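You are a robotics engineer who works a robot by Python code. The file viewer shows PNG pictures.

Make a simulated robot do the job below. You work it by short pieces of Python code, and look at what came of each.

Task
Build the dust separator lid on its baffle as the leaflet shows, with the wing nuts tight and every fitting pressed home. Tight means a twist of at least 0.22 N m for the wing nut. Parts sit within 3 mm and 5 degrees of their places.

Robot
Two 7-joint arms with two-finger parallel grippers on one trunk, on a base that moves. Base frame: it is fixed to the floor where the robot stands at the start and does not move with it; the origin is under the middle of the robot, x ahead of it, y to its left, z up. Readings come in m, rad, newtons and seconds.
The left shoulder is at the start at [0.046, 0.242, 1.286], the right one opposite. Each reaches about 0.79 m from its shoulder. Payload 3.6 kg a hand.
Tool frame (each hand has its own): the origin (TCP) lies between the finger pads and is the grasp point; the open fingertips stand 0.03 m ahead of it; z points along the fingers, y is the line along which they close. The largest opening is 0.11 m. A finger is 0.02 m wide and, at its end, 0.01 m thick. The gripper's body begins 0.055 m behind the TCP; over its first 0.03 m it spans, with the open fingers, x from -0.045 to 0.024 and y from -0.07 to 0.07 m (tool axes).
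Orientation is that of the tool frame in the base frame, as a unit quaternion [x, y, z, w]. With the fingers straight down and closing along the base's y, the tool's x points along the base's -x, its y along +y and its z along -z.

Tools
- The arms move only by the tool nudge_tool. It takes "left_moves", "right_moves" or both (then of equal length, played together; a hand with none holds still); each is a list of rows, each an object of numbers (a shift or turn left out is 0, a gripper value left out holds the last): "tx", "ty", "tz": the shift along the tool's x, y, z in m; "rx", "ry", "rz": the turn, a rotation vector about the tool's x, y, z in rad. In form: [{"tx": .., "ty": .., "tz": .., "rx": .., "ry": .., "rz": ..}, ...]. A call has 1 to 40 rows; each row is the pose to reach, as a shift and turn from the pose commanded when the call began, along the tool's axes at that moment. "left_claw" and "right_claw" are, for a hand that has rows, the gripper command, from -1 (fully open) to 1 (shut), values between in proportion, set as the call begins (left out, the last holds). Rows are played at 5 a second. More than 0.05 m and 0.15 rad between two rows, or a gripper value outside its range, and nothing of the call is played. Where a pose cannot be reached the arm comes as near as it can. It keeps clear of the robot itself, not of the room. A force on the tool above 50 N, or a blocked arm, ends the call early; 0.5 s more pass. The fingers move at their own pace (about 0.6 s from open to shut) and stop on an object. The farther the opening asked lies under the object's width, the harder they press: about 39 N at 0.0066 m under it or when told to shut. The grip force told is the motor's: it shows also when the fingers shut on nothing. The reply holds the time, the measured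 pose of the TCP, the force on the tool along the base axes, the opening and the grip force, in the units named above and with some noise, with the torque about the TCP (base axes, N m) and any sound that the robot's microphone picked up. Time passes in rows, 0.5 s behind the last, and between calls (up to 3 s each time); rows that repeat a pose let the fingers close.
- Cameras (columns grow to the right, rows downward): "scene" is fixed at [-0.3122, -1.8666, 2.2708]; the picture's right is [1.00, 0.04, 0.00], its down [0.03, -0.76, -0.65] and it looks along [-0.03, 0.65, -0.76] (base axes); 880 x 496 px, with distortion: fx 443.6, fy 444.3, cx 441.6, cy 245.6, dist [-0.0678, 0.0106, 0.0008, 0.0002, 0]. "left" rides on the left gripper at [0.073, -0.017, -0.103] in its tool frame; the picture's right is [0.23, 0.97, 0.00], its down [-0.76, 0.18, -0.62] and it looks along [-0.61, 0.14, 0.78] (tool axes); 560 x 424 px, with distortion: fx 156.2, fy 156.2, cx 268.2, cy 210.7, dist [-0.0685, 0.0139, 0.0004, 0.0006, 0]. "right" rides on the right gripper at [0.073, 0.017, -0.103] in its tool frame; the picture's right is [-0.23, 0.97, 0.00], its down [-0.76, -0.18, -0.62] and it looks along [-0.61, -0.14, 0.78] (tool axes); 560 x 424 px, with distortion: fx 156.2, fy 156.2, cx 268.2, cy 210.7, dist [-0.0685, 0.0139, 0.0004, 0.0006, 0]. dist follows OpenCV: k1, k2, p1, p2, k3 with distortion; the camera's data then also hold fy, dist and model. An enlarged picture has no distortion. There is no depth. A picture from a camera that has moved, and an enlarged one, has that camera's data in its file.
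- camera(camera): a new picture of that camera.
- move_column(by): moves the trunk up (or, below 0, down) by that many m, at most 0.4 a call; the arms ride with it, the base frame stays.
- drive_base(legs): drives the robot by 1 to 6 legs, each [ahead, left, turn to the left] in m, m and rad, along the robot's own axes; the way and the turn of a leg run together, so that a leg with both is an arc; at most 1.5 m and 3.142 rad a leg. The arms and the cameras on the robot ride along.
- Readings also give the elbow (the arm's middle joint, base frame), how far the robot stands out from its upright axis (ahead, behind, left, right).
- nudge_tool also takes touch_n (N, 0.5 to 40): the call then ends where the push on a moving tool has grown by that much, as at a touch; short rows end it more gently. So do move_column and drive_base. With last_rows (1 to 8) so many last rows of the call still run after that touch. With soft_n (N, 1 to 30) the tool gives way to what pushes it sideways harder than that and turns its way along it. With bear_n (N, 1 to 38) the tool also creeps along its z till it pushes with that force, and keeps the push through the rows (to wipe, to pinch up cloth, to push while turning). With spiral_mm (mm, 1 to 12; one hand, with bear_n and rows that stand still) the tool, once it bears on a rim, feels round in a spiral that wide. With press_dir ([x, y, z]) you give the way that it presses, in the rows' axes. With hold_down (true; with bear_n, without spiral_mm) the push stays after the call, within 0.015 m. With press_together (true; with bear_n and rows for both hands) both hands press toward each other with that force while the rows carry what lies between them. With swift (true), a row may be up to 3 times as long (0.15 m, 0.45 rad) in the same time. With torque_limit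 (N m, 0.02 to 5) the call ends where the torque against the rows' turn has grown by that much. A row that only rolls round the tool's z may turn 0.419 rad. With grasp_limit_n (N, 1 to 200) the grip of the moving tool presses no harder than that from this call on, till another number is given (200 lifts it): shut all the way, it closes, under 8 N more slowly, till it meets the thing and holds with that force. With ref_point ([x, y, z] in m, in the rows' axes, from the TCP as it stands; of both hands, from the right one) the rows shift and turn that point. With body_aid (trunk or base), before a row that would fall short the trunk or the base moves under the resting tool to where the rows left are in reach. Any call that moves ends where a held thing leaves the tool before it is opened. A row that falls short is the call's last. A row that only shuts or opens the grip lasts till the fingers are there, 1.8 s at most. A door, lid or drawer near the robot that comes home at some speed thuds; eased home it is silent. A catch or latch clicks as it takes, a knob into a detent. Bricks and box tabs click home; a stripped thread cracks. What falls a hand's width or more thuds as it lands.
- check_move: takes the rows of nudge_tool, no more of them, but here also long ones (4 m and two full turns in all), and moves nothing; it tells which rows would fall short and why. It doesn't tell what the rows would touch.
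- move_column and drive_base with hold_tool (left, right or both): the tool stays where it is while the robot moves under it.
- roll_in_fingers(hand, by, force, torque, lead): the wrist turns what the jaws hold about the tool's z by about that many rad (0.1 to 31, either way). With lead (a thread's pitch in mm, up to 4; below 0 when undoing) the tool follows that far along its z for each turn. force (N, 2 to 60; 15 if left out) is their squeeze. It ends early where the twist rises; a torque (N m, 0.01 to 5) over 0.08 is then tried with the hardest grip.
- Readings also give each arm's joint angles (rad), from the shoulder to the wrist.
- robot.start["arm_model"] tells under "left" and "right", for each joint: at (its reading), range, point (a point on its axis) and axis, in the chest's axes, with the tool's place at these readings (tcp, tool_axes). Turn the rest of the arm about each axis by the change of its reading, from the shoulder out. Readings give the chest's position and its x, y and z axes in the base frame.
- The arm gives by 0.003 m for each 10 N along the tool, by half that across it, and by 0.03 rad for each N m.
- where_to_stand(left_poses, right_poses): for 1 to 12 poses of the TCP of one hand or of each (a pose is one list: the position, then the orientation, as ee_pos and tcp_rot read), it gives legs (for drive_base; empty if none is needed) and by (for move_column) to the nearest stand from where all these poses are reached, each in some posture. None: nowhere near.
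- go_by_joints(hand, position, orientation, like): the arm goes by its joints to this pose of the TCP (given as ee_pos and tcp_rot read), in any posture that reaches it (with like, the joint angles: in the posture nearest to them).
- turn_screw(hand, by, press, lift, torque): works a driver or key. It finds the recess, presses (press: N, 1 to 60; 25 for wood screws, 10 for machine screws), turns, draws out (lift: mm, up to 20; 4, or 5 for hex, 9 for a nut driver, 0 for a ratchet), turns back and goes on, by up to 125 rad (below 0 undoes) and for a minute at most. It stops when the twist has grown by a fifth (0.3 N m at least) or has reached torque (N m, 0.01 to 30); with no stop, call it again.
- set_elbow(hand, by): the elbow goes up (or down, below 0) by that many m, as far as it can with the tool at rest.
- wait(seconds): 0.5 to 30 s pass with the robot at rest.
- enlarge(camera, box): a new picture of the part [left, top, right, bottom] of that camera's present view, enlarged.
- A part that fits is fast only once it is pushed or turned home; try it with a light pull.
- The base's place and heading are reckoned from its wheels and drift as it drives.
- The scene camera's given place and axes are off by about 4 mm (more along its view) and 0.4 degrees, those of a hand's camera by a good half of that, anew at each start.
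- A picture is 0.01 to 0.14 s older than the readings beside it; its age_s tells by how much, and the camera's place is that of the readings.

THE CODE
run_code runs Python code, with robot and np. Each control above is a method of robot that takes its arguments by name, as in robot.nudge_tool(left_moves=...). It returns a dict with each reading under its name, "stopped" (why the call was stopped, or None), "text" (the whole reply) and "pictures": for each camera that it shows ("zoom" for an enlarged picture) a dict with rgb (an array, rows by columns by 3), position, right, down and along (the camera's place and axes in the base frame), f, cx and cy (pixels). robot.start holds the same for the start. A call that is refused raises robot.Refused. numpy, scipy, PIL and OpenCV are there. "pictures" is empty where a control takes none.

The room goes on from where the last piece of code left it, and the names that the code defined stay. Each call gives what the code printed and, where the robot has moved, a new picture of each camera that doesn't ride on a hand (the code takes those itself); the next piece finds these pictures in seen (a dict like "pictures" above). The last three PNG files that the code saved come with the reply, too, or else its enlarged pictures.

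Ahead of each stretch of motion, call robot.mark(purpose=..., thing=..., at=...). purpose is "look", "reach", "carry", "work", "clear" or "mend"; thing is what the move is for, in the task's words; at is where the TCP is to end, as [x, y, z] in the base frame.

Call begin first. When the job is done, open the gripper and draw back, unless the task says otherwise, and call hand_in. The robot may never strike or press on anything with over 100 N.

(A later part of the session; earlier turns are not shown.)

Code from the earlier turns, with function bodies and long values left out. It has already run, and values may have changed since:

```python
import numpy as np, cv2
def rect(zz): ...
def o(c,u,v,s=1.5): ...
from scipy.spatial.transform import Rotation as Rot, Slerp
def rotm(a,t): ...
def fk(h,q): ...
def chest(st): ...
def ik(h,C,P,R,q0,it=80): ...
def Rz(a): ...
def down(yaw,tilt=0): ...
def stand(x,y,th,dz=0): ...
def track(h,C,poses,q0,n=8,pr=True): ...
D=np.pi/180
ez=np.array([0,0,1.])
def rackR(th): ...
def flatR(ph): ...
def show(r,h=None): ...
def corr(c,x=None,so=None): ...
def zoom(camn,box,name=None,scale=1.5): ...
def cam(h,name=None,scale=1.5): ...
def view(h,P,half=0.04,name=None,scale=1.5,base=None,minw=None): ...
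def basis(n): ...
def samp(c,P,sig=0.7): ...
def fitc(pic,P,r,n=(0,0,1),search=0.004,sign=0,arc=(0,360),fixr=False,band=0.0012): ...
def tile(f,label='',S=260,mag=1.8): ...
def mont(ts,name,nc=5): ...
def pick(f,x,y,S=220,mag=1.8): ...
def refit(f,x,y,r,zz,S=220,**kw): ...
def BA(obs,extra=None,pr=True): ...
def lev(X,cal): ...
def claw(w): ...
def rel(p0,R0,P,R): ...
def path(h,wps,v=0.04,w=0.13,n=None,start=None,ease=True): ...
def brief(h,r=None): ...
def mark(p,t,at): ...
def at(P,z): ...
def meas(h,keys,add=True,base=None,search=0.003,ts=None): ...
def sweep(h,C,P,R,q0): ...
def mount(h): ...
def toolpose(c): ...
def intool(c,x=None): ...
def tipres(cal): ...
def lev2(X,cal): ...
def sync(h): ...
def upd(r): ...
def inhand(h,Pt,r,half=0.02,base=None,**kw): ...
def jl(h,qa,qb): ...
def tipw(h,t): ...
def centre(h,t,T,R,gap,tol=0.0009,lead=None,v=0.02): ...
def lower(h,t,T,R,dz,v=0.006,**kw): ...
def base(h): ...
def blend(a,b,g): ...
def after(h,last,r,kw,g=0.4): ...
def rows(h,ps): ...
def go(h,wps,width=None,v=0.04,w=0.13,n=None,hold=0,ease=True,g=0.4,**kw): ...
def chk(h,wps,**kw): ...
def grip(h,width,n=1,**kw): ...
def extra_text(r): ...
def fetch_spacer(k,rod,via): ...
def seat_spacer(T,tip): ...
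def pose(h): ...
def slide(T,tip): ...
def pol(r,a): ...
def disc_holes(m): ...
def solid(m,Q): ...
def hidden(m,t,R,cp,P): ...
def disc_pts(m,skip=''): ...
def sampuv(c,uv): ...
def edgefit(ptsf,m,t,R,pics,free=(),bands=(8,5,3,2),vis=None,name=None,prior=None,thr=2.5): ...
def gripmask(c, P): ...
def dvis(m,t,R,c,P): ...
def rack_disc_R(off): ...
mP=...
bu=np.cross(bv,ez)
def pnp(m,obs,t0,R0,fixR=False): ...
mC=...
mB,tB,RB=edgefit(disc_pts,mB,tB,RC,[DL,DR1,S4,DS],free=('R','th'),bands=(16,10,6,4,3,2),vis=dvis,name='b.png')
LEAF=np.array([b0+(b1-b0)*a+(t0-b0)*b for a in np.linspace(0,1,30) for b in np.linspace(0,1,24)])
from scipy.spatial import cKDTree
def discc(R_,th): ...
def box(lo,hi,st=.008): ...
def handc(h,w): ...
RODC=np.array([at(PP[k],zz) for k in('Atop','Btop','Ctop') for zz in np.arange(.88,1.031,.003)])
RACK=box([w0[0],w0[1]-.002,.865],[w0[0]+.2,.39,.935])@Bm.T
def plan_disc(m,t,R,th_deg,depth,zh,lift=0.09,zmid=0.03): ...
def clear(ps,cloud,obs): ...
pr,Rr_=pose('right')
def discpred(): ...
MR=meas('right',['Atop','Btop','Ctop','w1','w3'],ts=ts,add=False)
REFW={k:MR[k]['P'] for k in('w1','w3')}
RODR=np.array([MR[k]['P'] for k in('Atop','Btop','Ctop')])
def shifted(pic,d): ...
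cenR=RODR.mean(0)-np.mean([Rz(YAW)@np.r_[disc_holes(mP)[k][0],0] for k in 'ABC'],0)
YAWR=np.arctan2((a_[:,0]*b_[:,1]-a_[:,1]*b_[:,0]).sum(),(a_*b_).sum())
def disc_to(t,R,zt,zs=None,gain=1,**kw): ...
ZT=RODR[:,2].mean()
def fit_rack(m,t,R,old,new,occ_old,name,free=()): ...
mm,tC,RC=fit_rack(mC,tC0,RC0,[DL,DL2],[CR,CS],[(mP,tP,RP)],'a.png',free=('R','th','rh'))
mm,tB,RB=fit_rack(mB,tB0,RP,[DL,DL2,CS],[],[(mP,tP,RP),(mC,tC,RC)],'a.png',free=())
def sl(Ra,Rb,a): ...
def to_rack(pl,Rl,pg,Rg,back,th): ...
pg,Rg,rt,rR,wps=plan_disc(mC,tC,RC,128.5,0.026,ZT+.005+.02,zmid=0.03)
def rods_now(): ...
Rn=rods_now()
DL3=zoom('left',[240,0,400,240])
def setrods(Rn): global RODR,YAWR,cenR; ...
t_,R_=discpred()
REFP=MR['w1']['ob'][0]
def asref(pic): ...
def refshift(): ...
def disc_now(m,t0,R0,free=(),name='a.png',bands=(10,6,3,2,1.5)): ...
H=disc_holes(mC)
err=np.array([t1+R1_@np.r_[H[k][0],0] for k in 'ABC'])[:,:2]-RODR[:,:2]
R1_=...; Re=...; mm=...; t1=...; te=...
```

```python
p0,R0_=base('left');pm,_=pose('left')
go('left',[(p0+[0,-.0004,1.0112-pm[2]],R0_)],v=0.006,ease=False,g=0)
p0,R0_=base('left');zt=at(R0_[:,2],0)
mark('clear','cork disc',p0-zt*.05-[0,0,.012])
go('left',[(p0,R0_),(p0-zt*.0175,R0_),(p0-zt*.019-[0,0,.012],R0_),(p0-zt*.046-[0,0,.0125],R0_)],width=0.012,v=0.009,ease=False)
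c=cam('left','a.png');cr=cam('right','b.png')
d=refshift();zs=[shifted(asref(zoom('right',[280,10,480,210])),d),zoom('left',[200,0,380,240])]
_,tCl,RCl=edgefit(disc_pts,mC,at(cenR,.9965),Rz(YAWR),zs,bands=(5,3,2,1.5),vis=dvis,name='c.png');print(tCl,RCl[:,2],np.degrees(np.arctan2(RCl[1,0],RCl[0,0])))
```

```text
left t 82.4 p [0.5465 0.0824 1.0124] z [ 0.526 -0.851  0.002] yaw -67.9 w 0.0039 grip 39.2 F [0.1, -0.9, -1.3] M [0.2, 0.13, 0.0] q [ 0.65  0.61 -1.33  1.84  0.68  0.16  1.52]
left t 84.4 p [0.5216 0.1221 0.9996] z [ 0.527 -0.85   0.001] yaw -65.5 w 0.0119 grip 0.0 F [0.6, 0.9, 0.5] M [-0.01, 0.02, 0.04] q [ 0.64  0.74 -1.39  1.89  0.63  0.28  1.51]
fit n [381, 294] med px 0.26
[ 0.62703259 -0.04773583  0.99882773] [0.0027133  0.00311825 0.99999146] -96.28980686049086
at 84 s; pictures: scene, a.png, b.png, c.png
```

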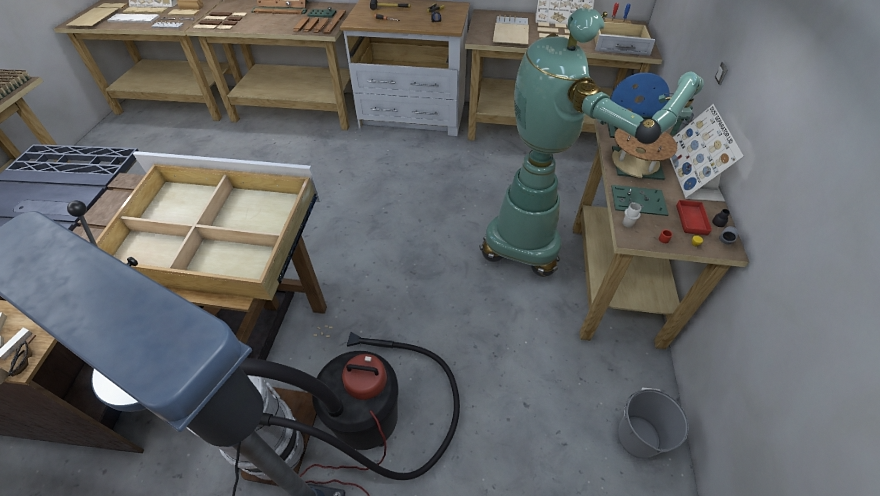

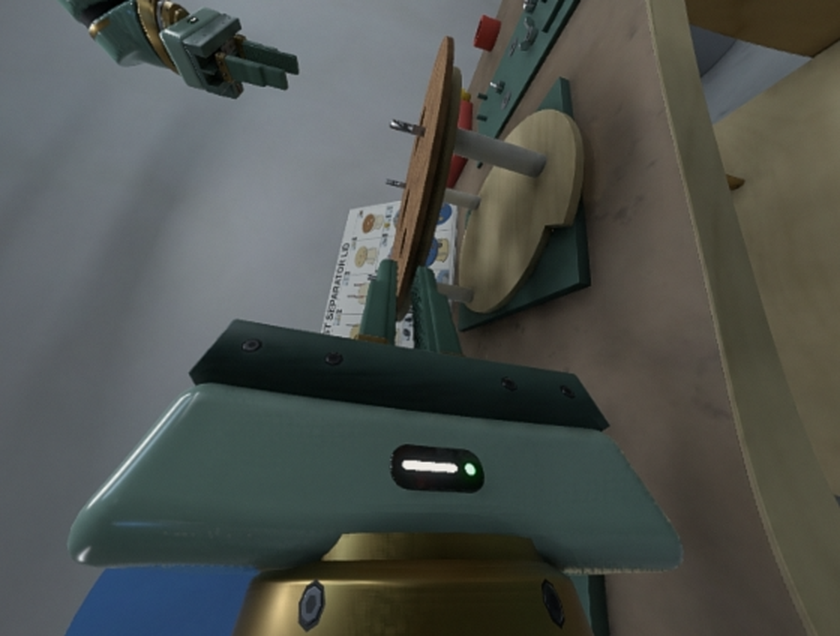

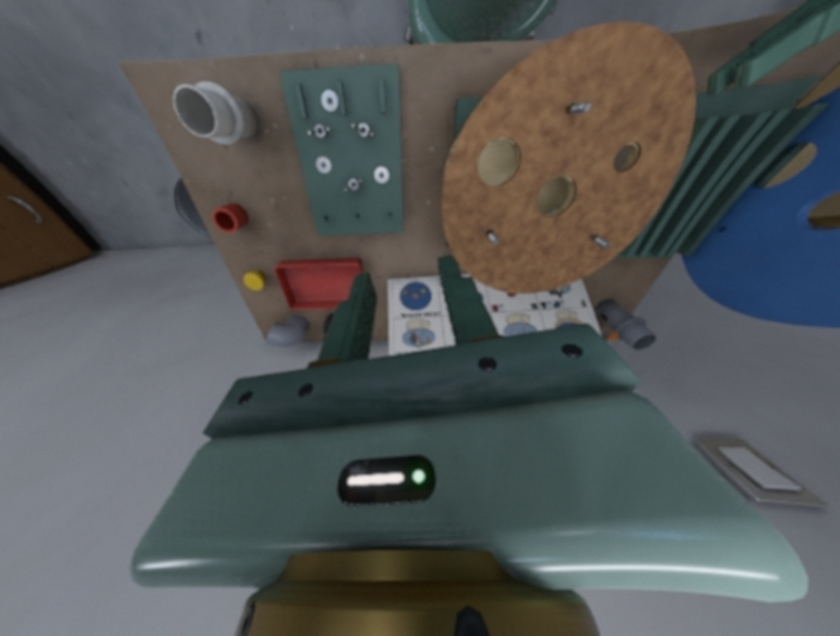

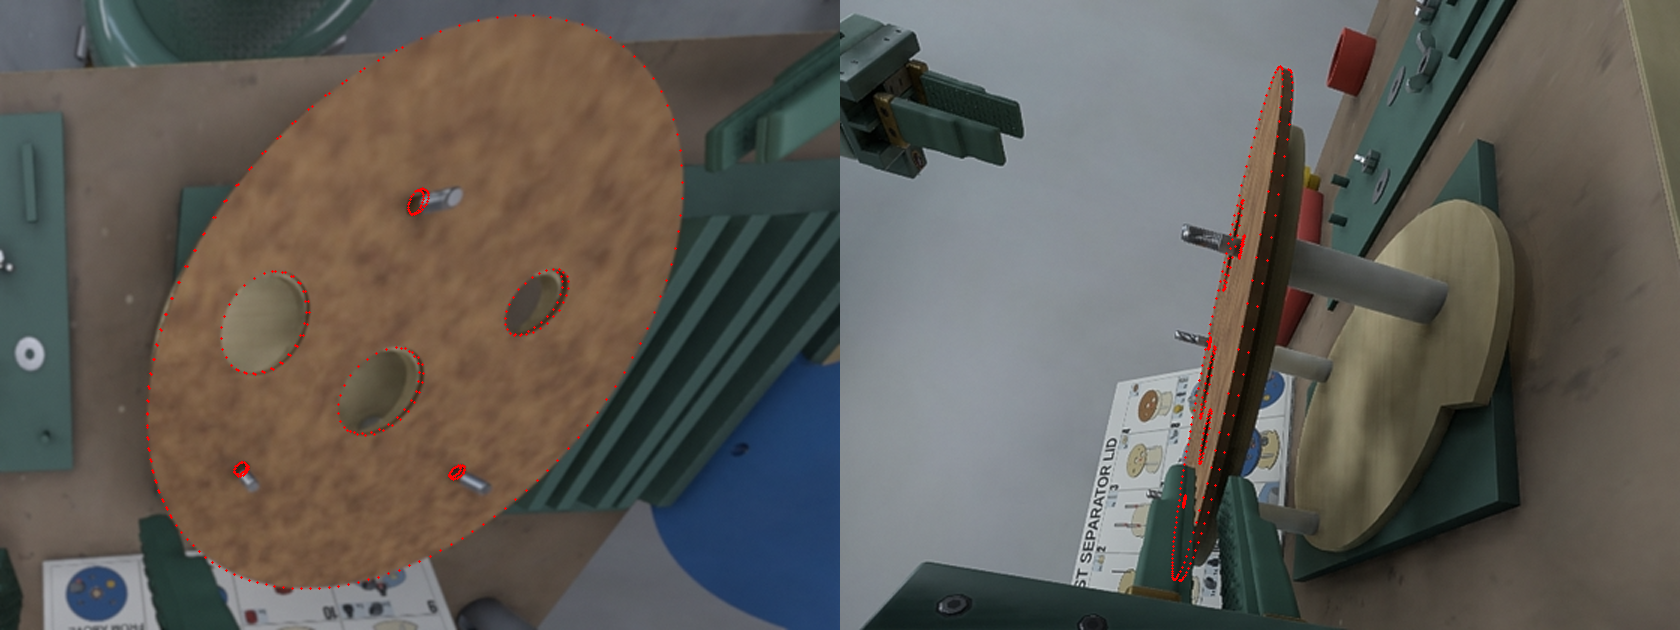

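```python
Rn=rods_now()
BR=zoom('right',[440,60,560,230]);BS=zoom('scene',[600,65,690,135])
mm,tB,RB=fit_rack(mB,tB,RB,[DL3],[BR,BS],[(mC,tC,RC)],'a.png',free=('R',))
OB=dict(rods=cKDTree(RODC),cork=cKDTree(at(cenR,.9975)+discc(.15,.016)),rhand=cKDTree(pr+handc('right',.042)@Rr_.T),rack=cKDTree(RACK),leaf=cKDTree(LEAF))
pl,Rl=base('left')
def to_rack2(pl,Rl,pg,Rg,th,dist):
    pre=pg+dist*(np.cos((th-14)*D)*bu+np.sin((th-14)*D)*ez);b=pl
    return [(b+(pre-b)*[0,.12,.3],sl(Rl,Rg,.15)),(b+(pre-b)*[.15,.35,.7],sl(Rl,Rg,.45)),(b+(pre-b)*[.65,.8,1.0]+[0,0,.012],sl(Rl,Rg,.87)),(pre,Rg)]
for th in (127,130):
    pg,Rg,rt2,rR2,wps=plan_disc(mB,tB,RB,th,0.044,ZT+.012+.022,zmid=0.015)
    app=to_rack2(pl,Rl,pg,Rg,th,.06)
    ps=path('left',app+[(pg,Rg)],start=(pl,Rl));print(th,'approach',len(ps),clear(ps[1:],handc('left',.034),dict(OB,blue=cKDTree(tB+discc(.15,.012)@RB.T))))
    fin=[(wps[-1][0]-[0,0,.036],wps[-1][1]),(wps[-1][0]-[0,0,.036]-wps[-1][1][:,2]*.06,wps[-1][1])]
    ps=path('left',wps+fin,start=(pg,Rg),v=.03,w=.1);print(len(ps),'hand',clear(ps,handc('left',.012),OB));print('disc',clear(ps[3:-5],rt2+discc(.15,.012)@rR2.T,OB))
    print(robot.check_move(left_moves=rows('left',path('left',app+[(pg,Rg)]+wps+fin,start=base('left'),n=40)))['text'])
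```

```text
right Atop [-0.2 -1.4  0. ] 3.0 0.03
right Btop [-1.1 -2.1  0. ] 3.0 0.07
right Ctop [-0.7 -1.6  0. ] 3.0 0.06
right w1 [-0.  -1.3  0. ] 12.05 0.05
right w3 [-0.2 -1.2  0. ] 12.06 0.04
rods moved [[0.7, -0.5, 0.0], [0.1, -1.4, 0.0], [-0.1, -0.5, 0.0]]
fit n [301, 111, 326] med px 0.25
{'R': 0.1502} [0.6814 0.2914 1.0219] [0.6476 0.3603 1.0219] [[-0.     0.994 -0.109]
 [-0.003 -0.109 -0.994]
 [-1.     0.     0.003]]
127 approach 15 {'rods': 0.166, 'cork': 0.046, 'rhand': 0.349, 'rack': 0.07, 'leaf': 0.312, 'blue': 0.01}
25 hand {'rods': 0.097, 'cork': 0.004, 'rhand': 0.277, 'rack': 0.013, 'leaf': 0.267}
disc {'rods': 0.026, 'cork': 0.053, 'rhand': 0.115, 'rack': 0.035, 'leaf': 0.127}
every row is in reach
130 approach 15 {'rods': 0.166, 'cork': 0.045, 'rhand': 0.349, 'rack': 0.068, 'leaf': 0.311, 'blue': 0.01}
25 hand {'rods': 0.092, 'cork': 0.004, 'rhand': 0.274, 'rack': 0.025, 'leaf': 0.275}
disc {'rods': 0.026, 'cork': 0.053, 'rhand': 0.114, 'rack': 0.035, 'leaf': 0.127}
every row is in reach
at 84 s; pictures: scene, c.png, a.png
```

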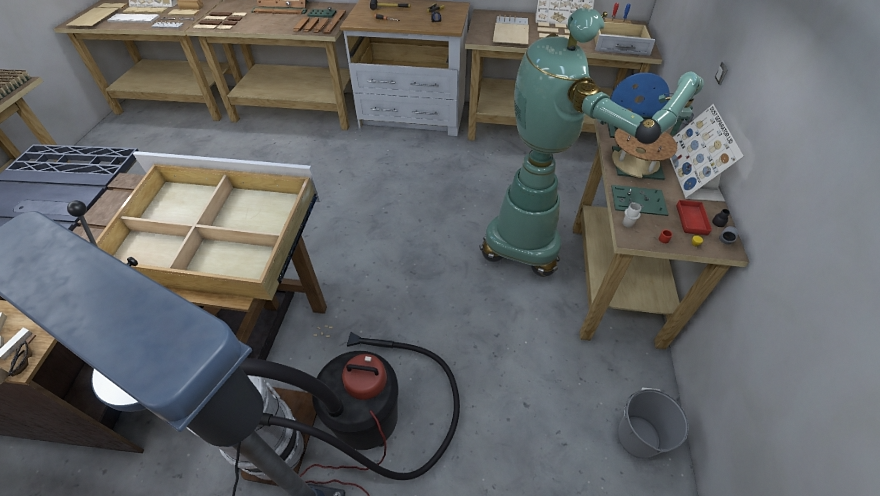

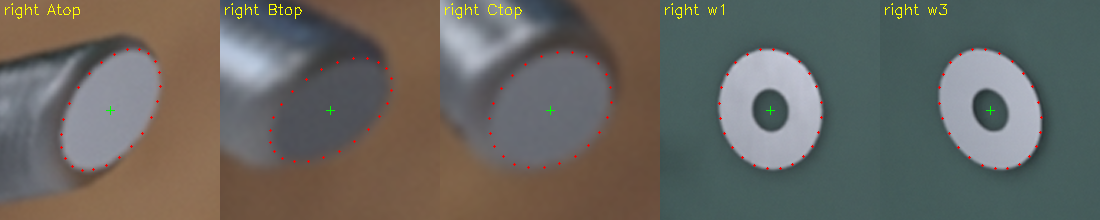

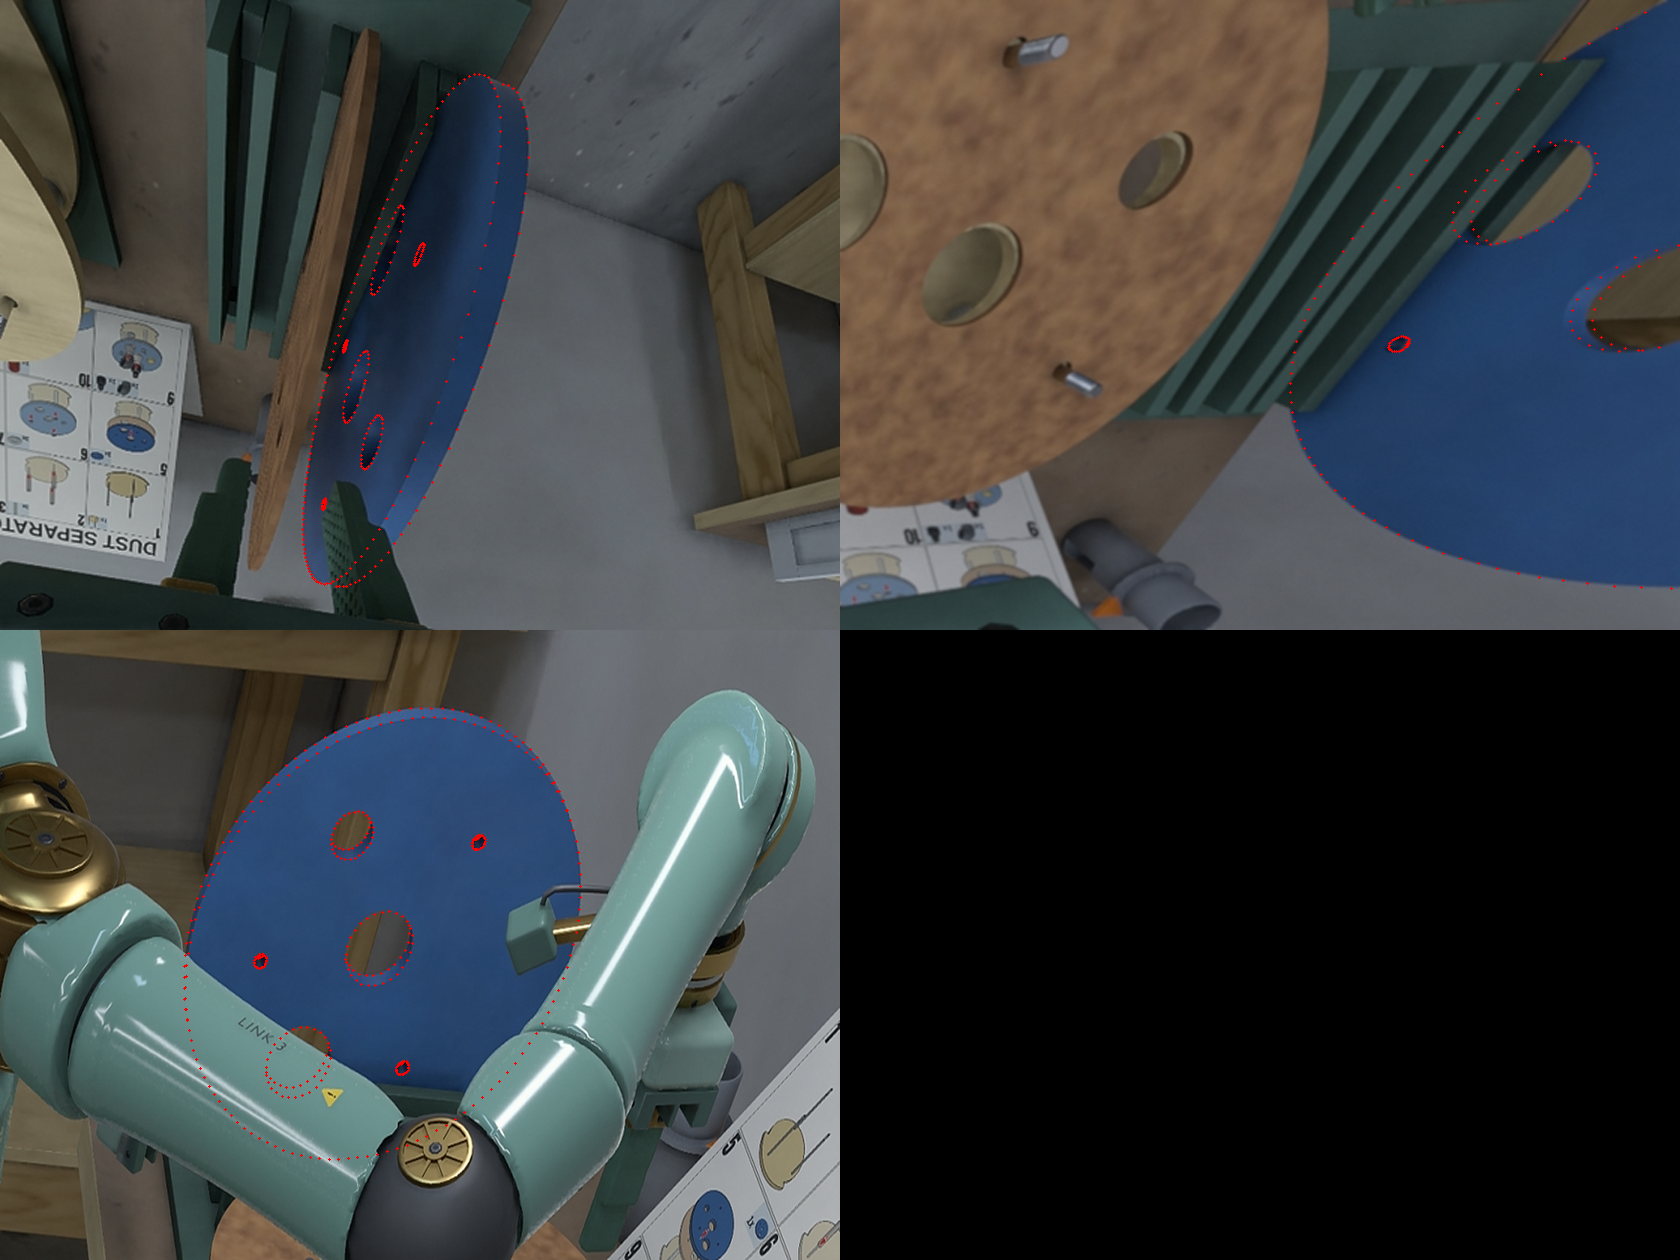

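```python
def rods_now():
    d=refshift();b=asref(cam('right'));out=[]
    for P in RODR:
        out.append(fitc(shifted(asref(view('right',P,.02,base=b)),d),P,.003,search=.0012,fixr=True,band=.0005)['P'])
    out=np.array(out);print('shift',d.round(4),'rods vs first',((out-np.array([MR[k]['P'] for k in('Atop','Btop','Ctop')]))*1000).round(1).tolist());return out
setrods(rods_now())
rt,rR=rt2,rR2
mark('reach','blue lid disc',pg)
go('left',app+[(pg,Rg)],width=0.036,v=0.03,w=0.11)
grip('left',0)
mark('carry','blue lid disc',wps[-1][0]-[0,0,.036])
go('left',wps[:2],v=0.025)
t_,R_=discpred();ZL=zoom('left',[220,0,350,240]);Z=zoom('scene',[600,55,690,125])
_,t2,R2_=edgefit(disc_pts,mB,t_,R_,[Z,ZL],bands=(5,3,2),vis=dvis,name='a.png');print('slip',((t2-t_)*1000).round(1),np.degrees(Rot.from_matrix(R_.T@R2_).as_rotvec()).round(2))
```

```text
shift [-0.0001  0.0002  0.    ] rods vs first [[0.3, 0.2, 0.0], [0.2, -0.2, 0.0], [-0.1, -0.1, 0.0]]
[ 0.62835832 -0.04828249  1.02983335] -96.24327236824237
left t 88.5 p [0.5944 0.3078 1.1264] z [ 0.64  -0.072 -0.765] yaw -6.0 w 0.0359 grip 0.0 F [-0.3, -0.2, 0.0] M [0.0, -0.01, -0.04] q [ 1.41  0.94 -1.39  2.22  1.3  -1.49  1.48]
left t 89.0 p [0.5939 0.308  1.1266] z [ 0.638 -0.072 -0.767] yaw -6.2 w 0.0121 grip 38.6 F [-0.2, 1.0, 0.1] M [0.09, 0.0, 0.02] q [ 1.41  0.94 -1.39  2.22  1.31 -1.5   1.48]
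left t 90.4 p [0.5956 0.3081 1.2179] z [ 0.627 -0.073 -0.775] yaw -6.1 w 0.0122 grip 38.7 F [0.3, 0.7, -4.8] M [0.07, 0.46, -0.01] q [ 1.65  0.92 -1.34  2.18  1.64 -1.64  1.48]
fit n [385, 205] med px 0.26
slip [ 1.  -0.8 -2.2] [-0.08 -0.18 -0.17]
at 90 s; pictures: scene, a.png
```

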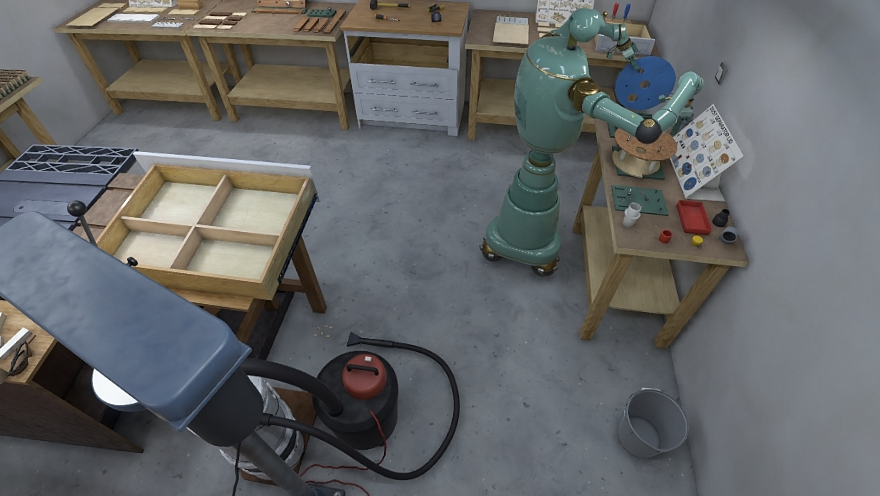

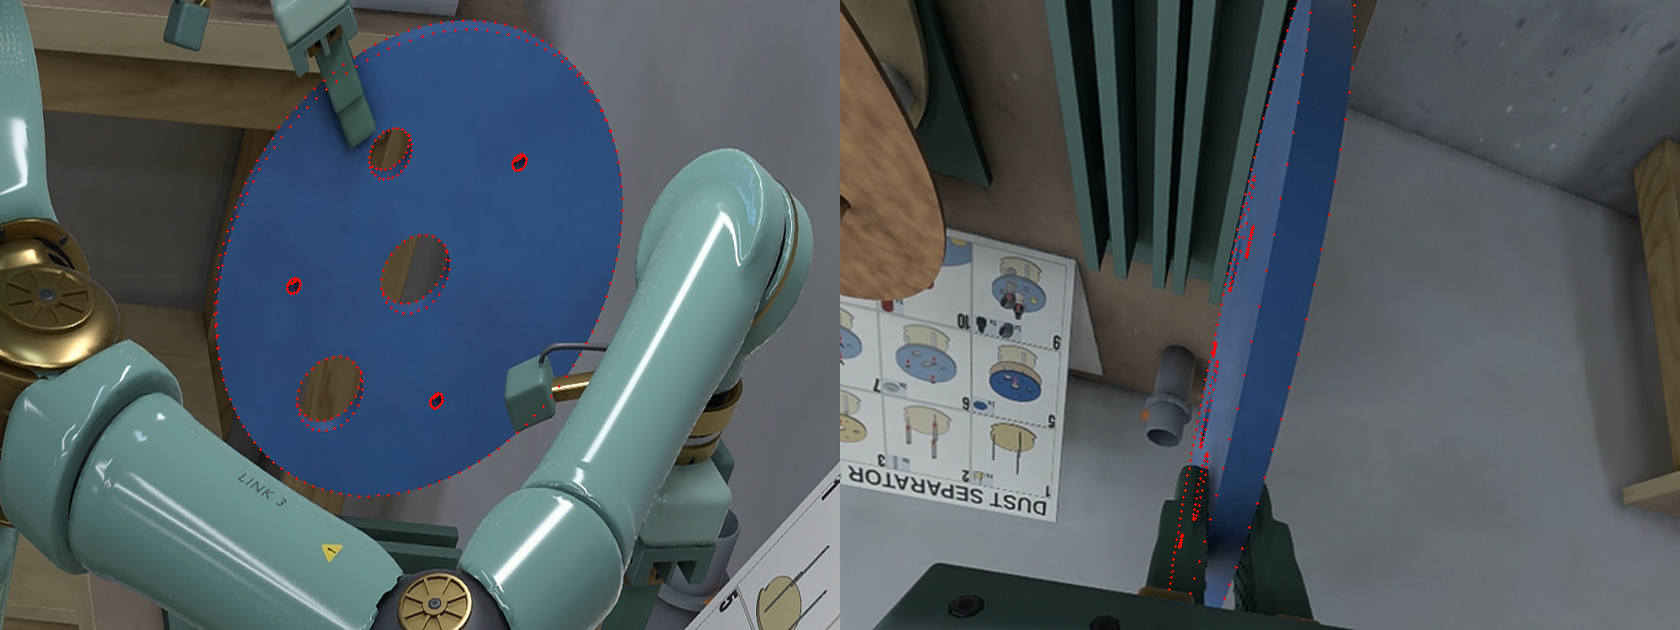

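```python
INL=np.array([0.95,0.238,0.94])
IN1=view('left',INL,0.08,'b.png',2);IN2=view('right',INL,0.08,'c.png',2)
go('left',wps[2:],v=0.035,w=0.1)
t_,R_=discpred()
mm,t1,R1_=disc_now(mB,t_,R_,name=None)
te,Re,_=disc_to(t1,R1_,ZT+.012+.003,gain=0.85)
mm,t1,R1_=disc_now(mB,te,Re)
```

```text
left t 94.3 p [0.5572 0.0627 1.0556] z [ 0.555 -0.832 -0.018] yaw 4.2 w 0.0122 grip 39.4 F [0.9, -0.6, -5.7] M [0.55, 0.39, 0.03] q [ 0.55  0.52 -1.12  1.94  0.78 -0.14  1.51]
fit n [215, 216, 220] med px 0.25
cam shift [ 0.4 -0.   0. ] centre [ 0.6323 -0.0533  1.06  ] normal [ 0.0067 -0.0174  0.9998] yaw -96.90
hole-rod mm [[3.7, -3.8, 18.8], [4.8, -5.4, 19.0], [2.9, -5.3, 16.5]]
left t 95.5 p [0.5506 0.0655 1.0401] z [ 0.562 -0.827  0.023] yaw -134.9 w 0.0122 grip 39.3 F [-0.6, -0.4, -4.8] M [0.54, 0.4, 0.01] q [ 0.54  0.53 -1.16  1.9   0.75 -0.01  1.46]
fit n [234, 218, 178] med px 0.25
cam shift [0.2 0.  0. ] centre [ 0.6282 -0.0491  1.0479] normal [-0.0011  0.0119  0.9999] yaw -96.30
hole-rod mm [[-0.3, -0.9, 6.0], [0.0, -0.9, 5.3], [-0.2, -1.1, 7.1]]
at 95 s; pictures: scene, b.png, c.png, a.png
```

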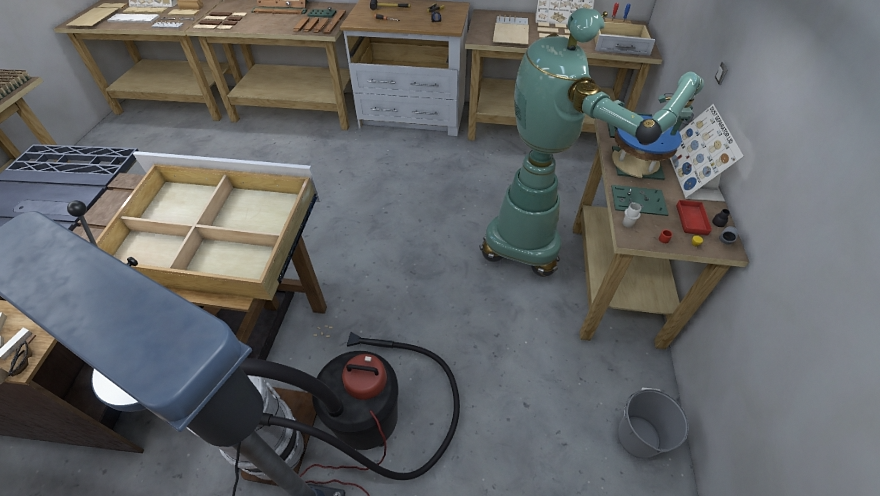

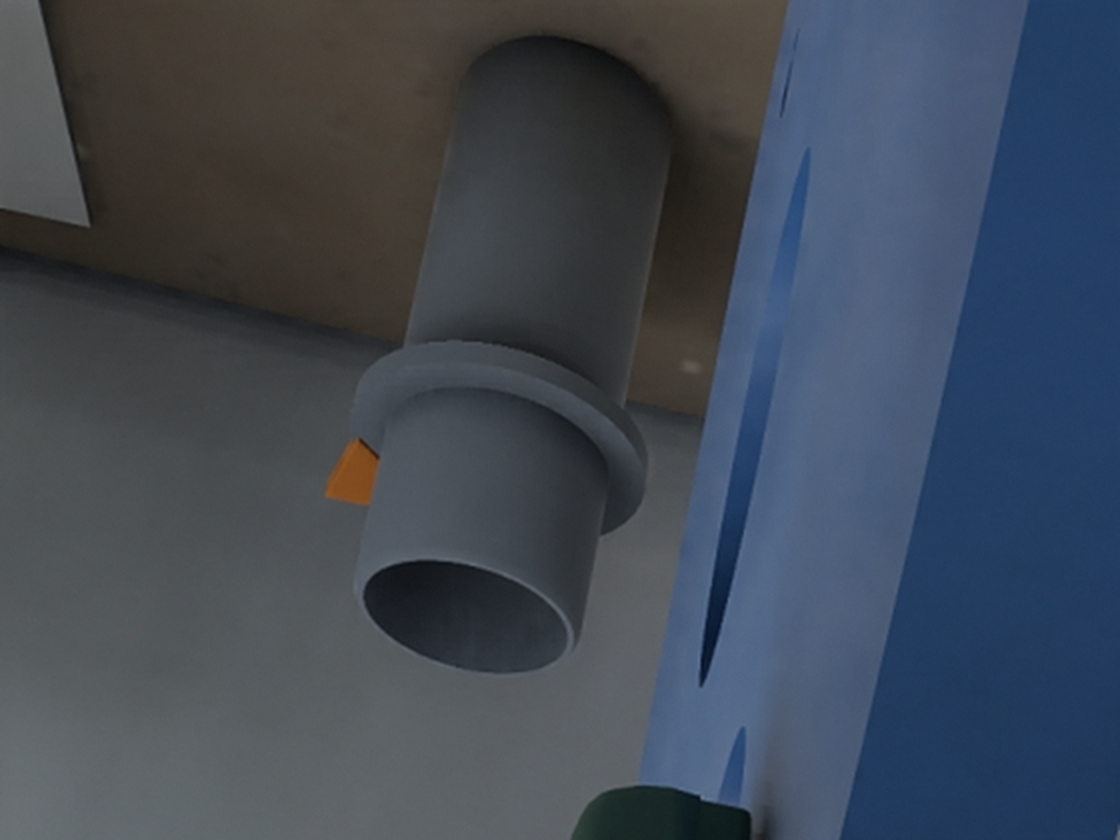

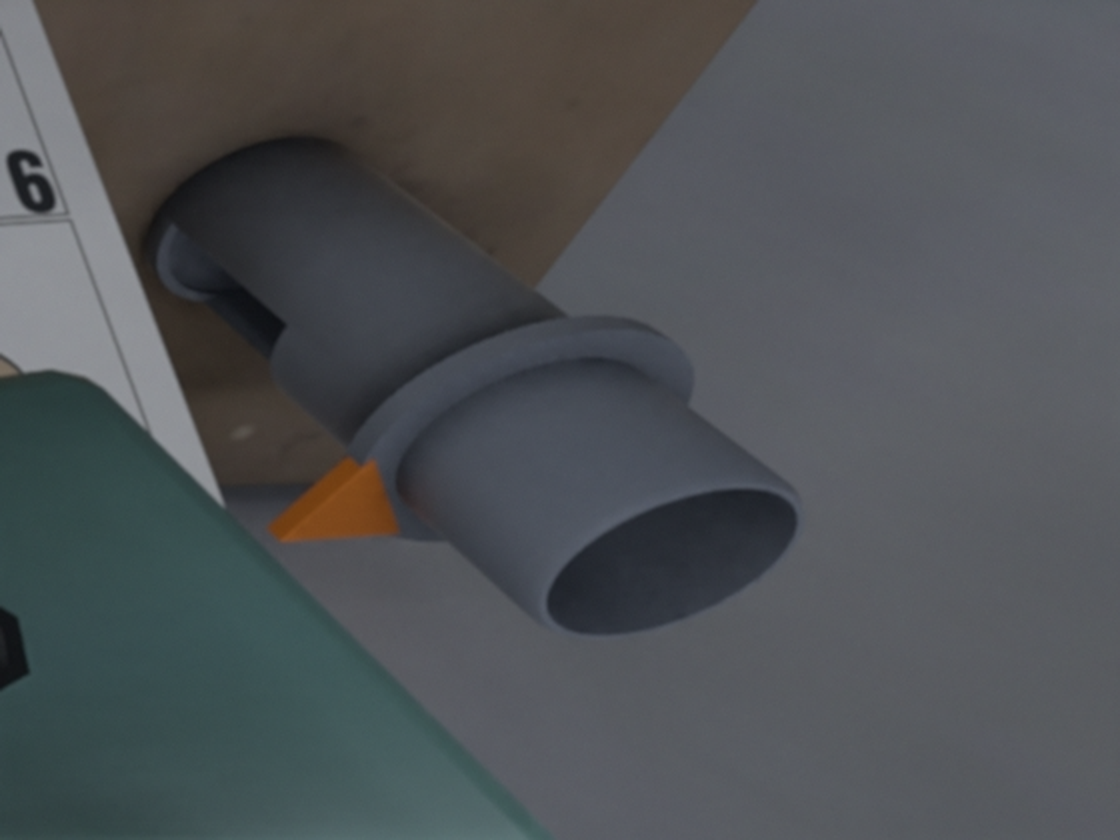

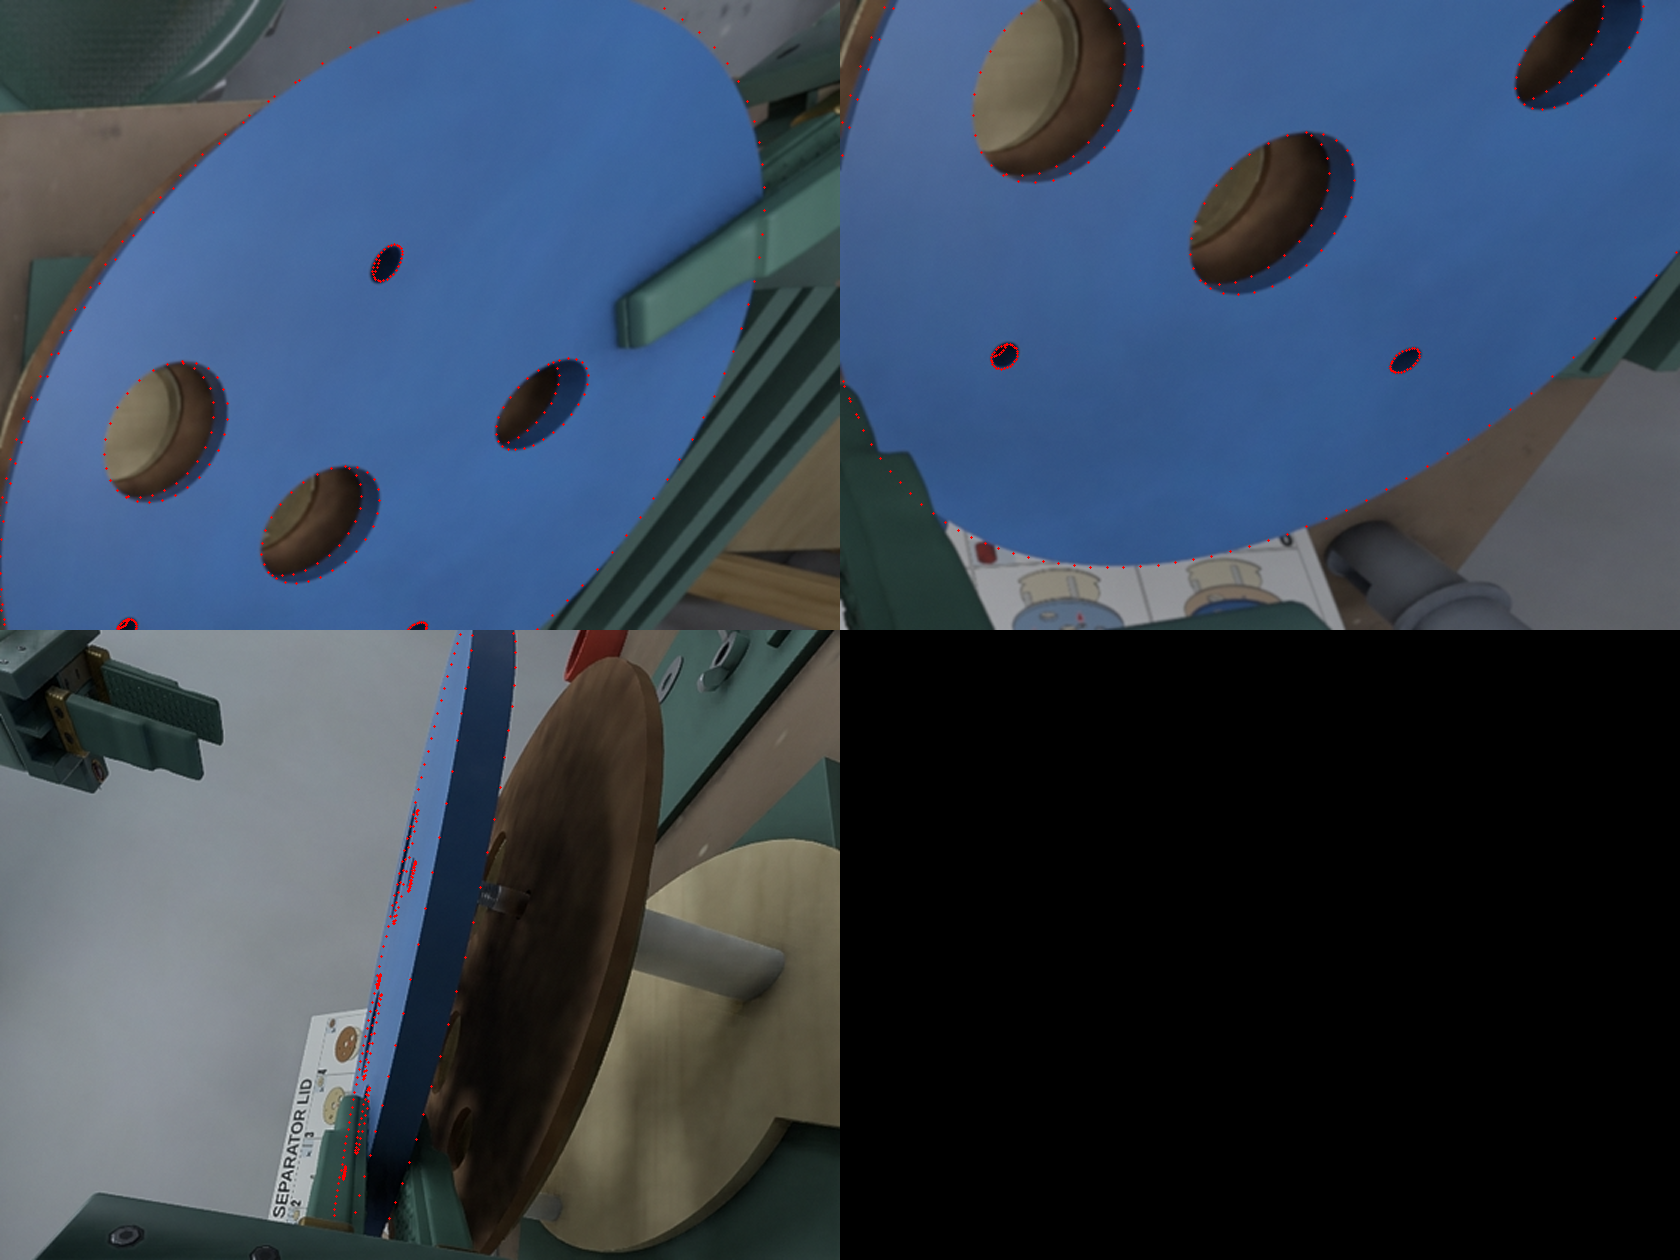

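```python
mB.update(R=.1495)
te,Re,r=disc_to(t1,R1_,ZT+0.001,zs=[ZT+.012+.002],gain=0.6,v=0.004,ease=False,touch_n=4.5)
mm,t1,R1_=disc_now(mB,*discpred())
```

```text
left t 97.5 p [0.552  0.0677 1.0253] z [ 0.562 -0.827  0.009] yaw -116.6 w 0.0122 grip 38.6 F [0.5, -1.0, -5.7] M [0.54, 0.39, 0.01] q [ 0.55  0.54 -1.2   1.86  0.74  0.04  1.45]
fit n [267, 224, 202] med px 0.25
cam shift [0.2 0.1 0. ] centre [ 0.6282 -0.0481  1.0328] normal [-7.000e-04  1.010e-02  9.999e-01] yaw -96.29
hole-rod mm [[-0.3, 0.1, -9.0], [0.0, 0.1, -9.7], [-0.2, -0.1, -8.1]]
at 98 s; pictures: scene, a.png
```

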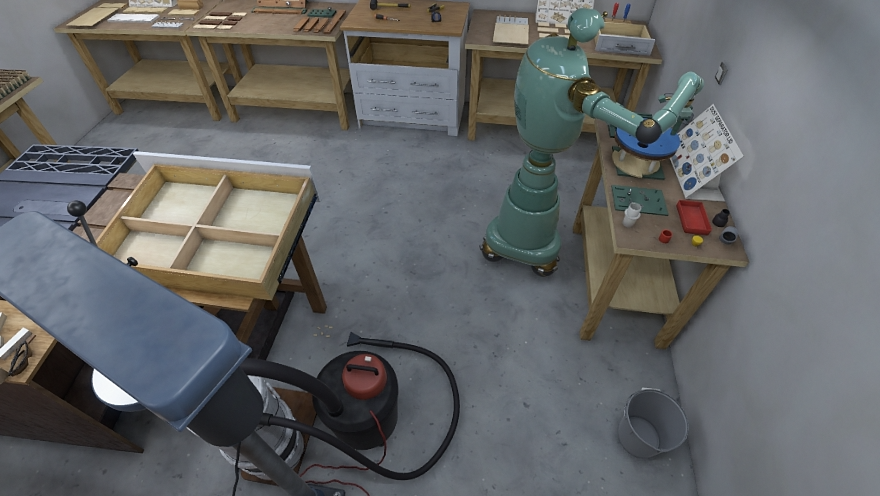

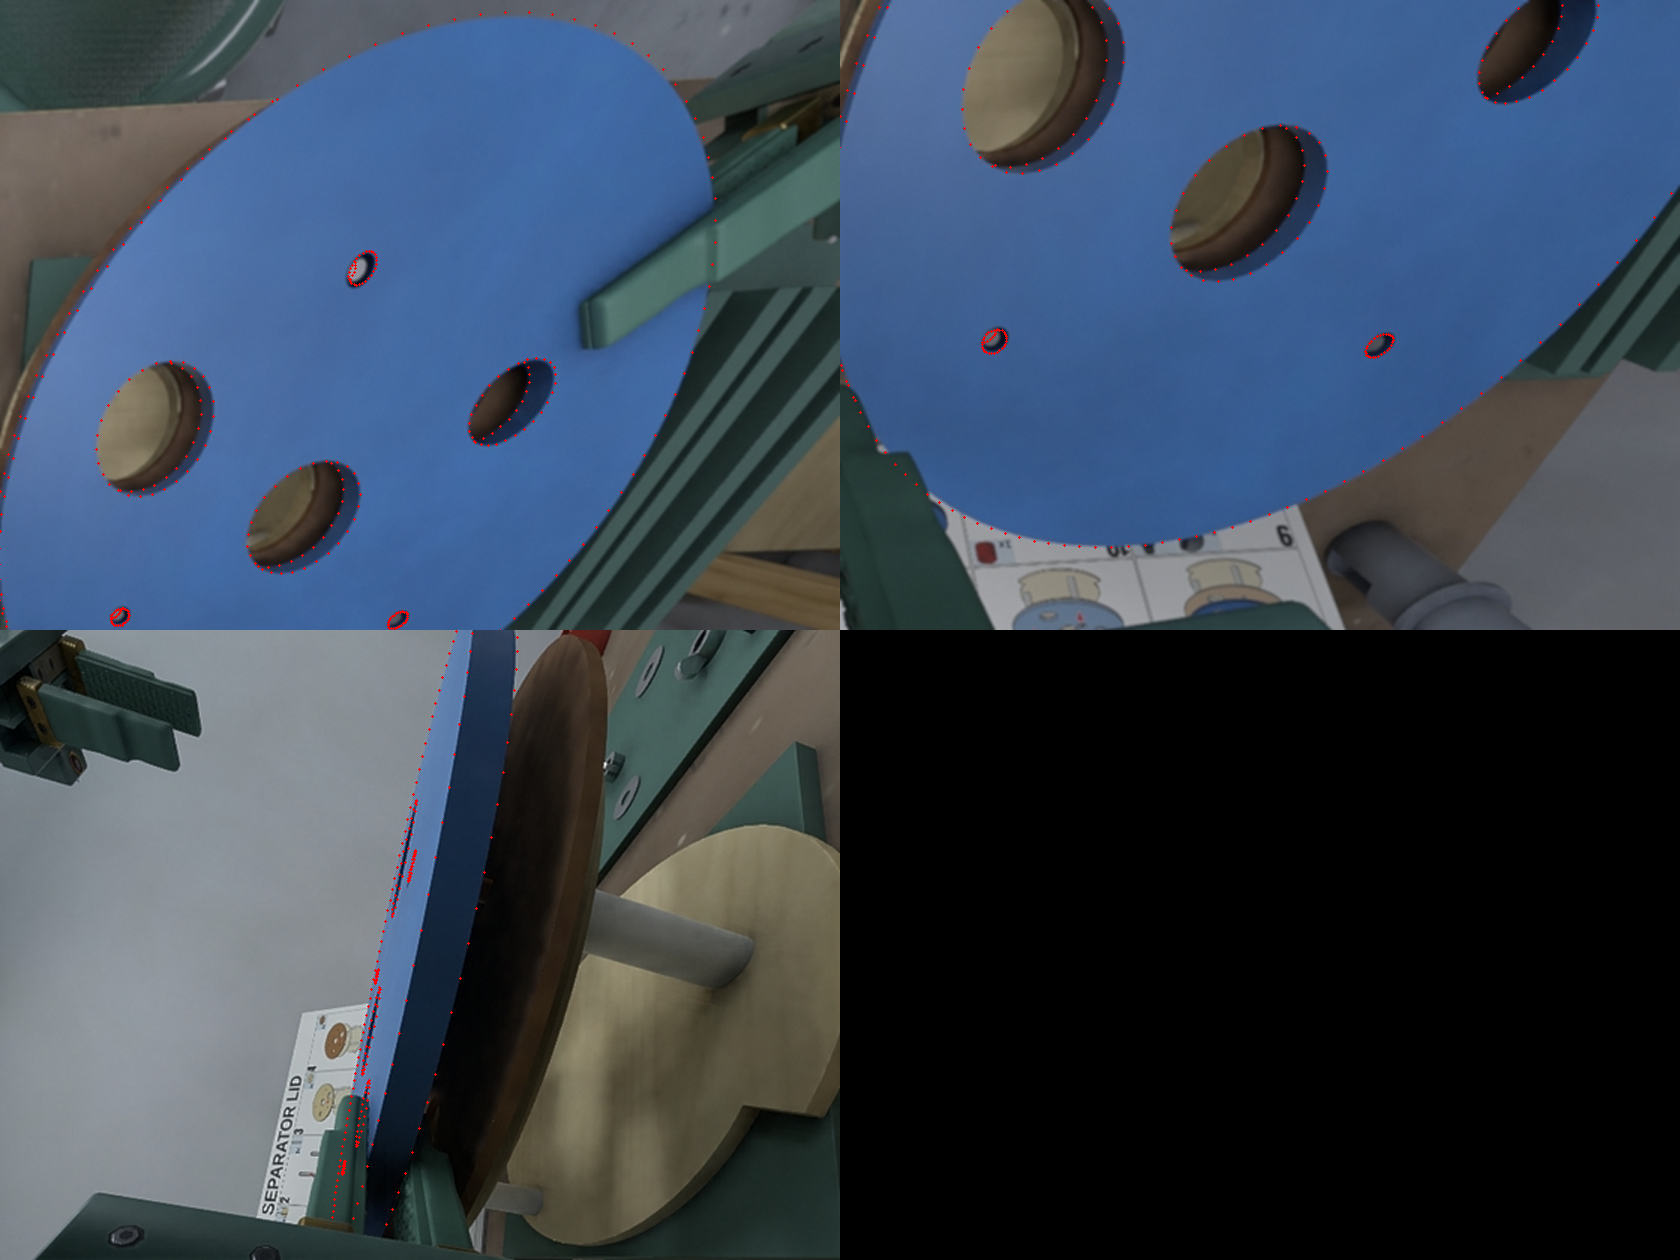

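```python
p0,R0_=base('left');pm,Rm=pose('left');zt=at(R0_[:,2],0);zt/=np.linalg.norm(zt);ax=np.cross(ez,zt)
Rt=rotm(ax,0.062)@R0_;print(Rt[:,2])
go('left',[(p0+[0,0,1.0228-pm[2]],Rt)],n=5,ease=False,g=0)
print(discpred())
```

```text
[ 0.56259265 -0.82457171 -0.05975786]
left t 98.8 p [0.5521 0.0675 1.0216] z [ 0.56  -0.827 -0.046] yaw 32.7 w 0.0122 grip 39.1 F [0.2, -0.2, -5.6] M [0.56, 0.36, -0.07] q [ 0.54  0.53 -1.17  1.88  0.77 -0.06  1.47]
(array([ 0.62838379, -0.04522454,  1.02133035]), array([[-0.10364573,  0.99430725,  0.02471135],
       [-0.99397338, -0.10265521, -0.03845542],
       [-0.03569976, -0.02854816,  0.99895472]]))
at 99 s; pictures: scene
```

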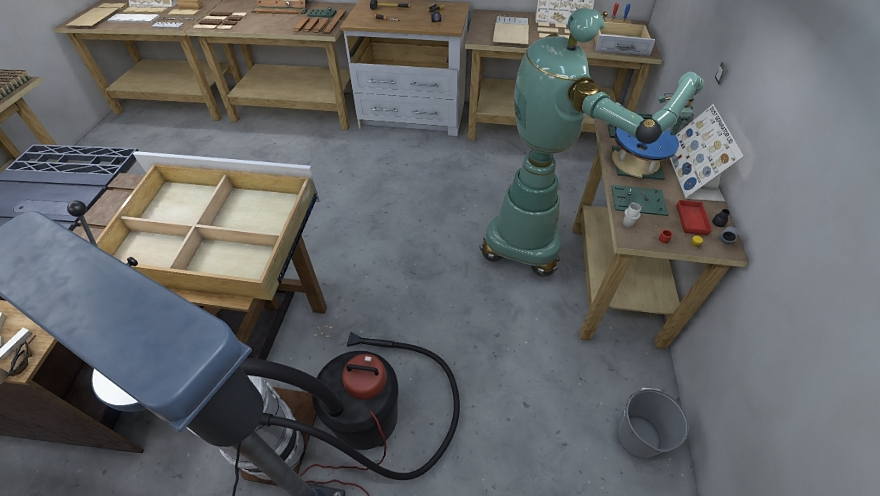

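```python
p0,R0_=base('left')
endp=p0-zt*.085+[0,0,.012]
mark('clear','blue lid disc',endp)
go('left',[(p0,R0_),(p0-zt*.019+[0,0,.0005],R0_),(p0-zt*.028-[0,0,.003],R0_),(p0-zt*.052-[0,0,.003],R0_),(endp,R0_)],width=0.018,v=0.009,ease=False)
c=cam('left','a.png');cr=cam('right','b.png')
d=refshift();zs=[shifted(asref(zoom('right',[280,0,490,210])),d),zoom('left',[200,0,380,240])]
_,tBl,RBl=edgefit(disc_pts,mB,at(cenR,1.010),Rz(YAWR),zs,bands=(6,3,2,1.5),vis=dvis,name='c.png');print(tBl,RBl[:,2],np.degrees(np.arctan2(RBl[1,0],RBl[0,0])))
Rn=rods_now()
```

```text
left t 101.9 p [0.5015 0.1369 1.0324] z [ 0.56  -0.827 -0.045] yaw 30.9 w 0.0178 grip 0.1 F [0.4, -0.4, 0.2] M [0.02, 0.0, -0.02] q [ 0.49  0.83 -1.19  2.09  0.77  0.06  1.46]
fit n [360, 321] med px 0.25
[ 0.62677655 -0.04703818  1.01034947] [0.00216888 0.00196053 0.99999573] -96.10996259823347
shift [-0.      0.0002  0.    ] rods vs first [[0.1, 0.6, 0.0], [-0.1, 0.5, 0.0], [-0.1, 0.6, 0.0]]
at 102 s; pictures: scene, a.png, b.png, c.png
```

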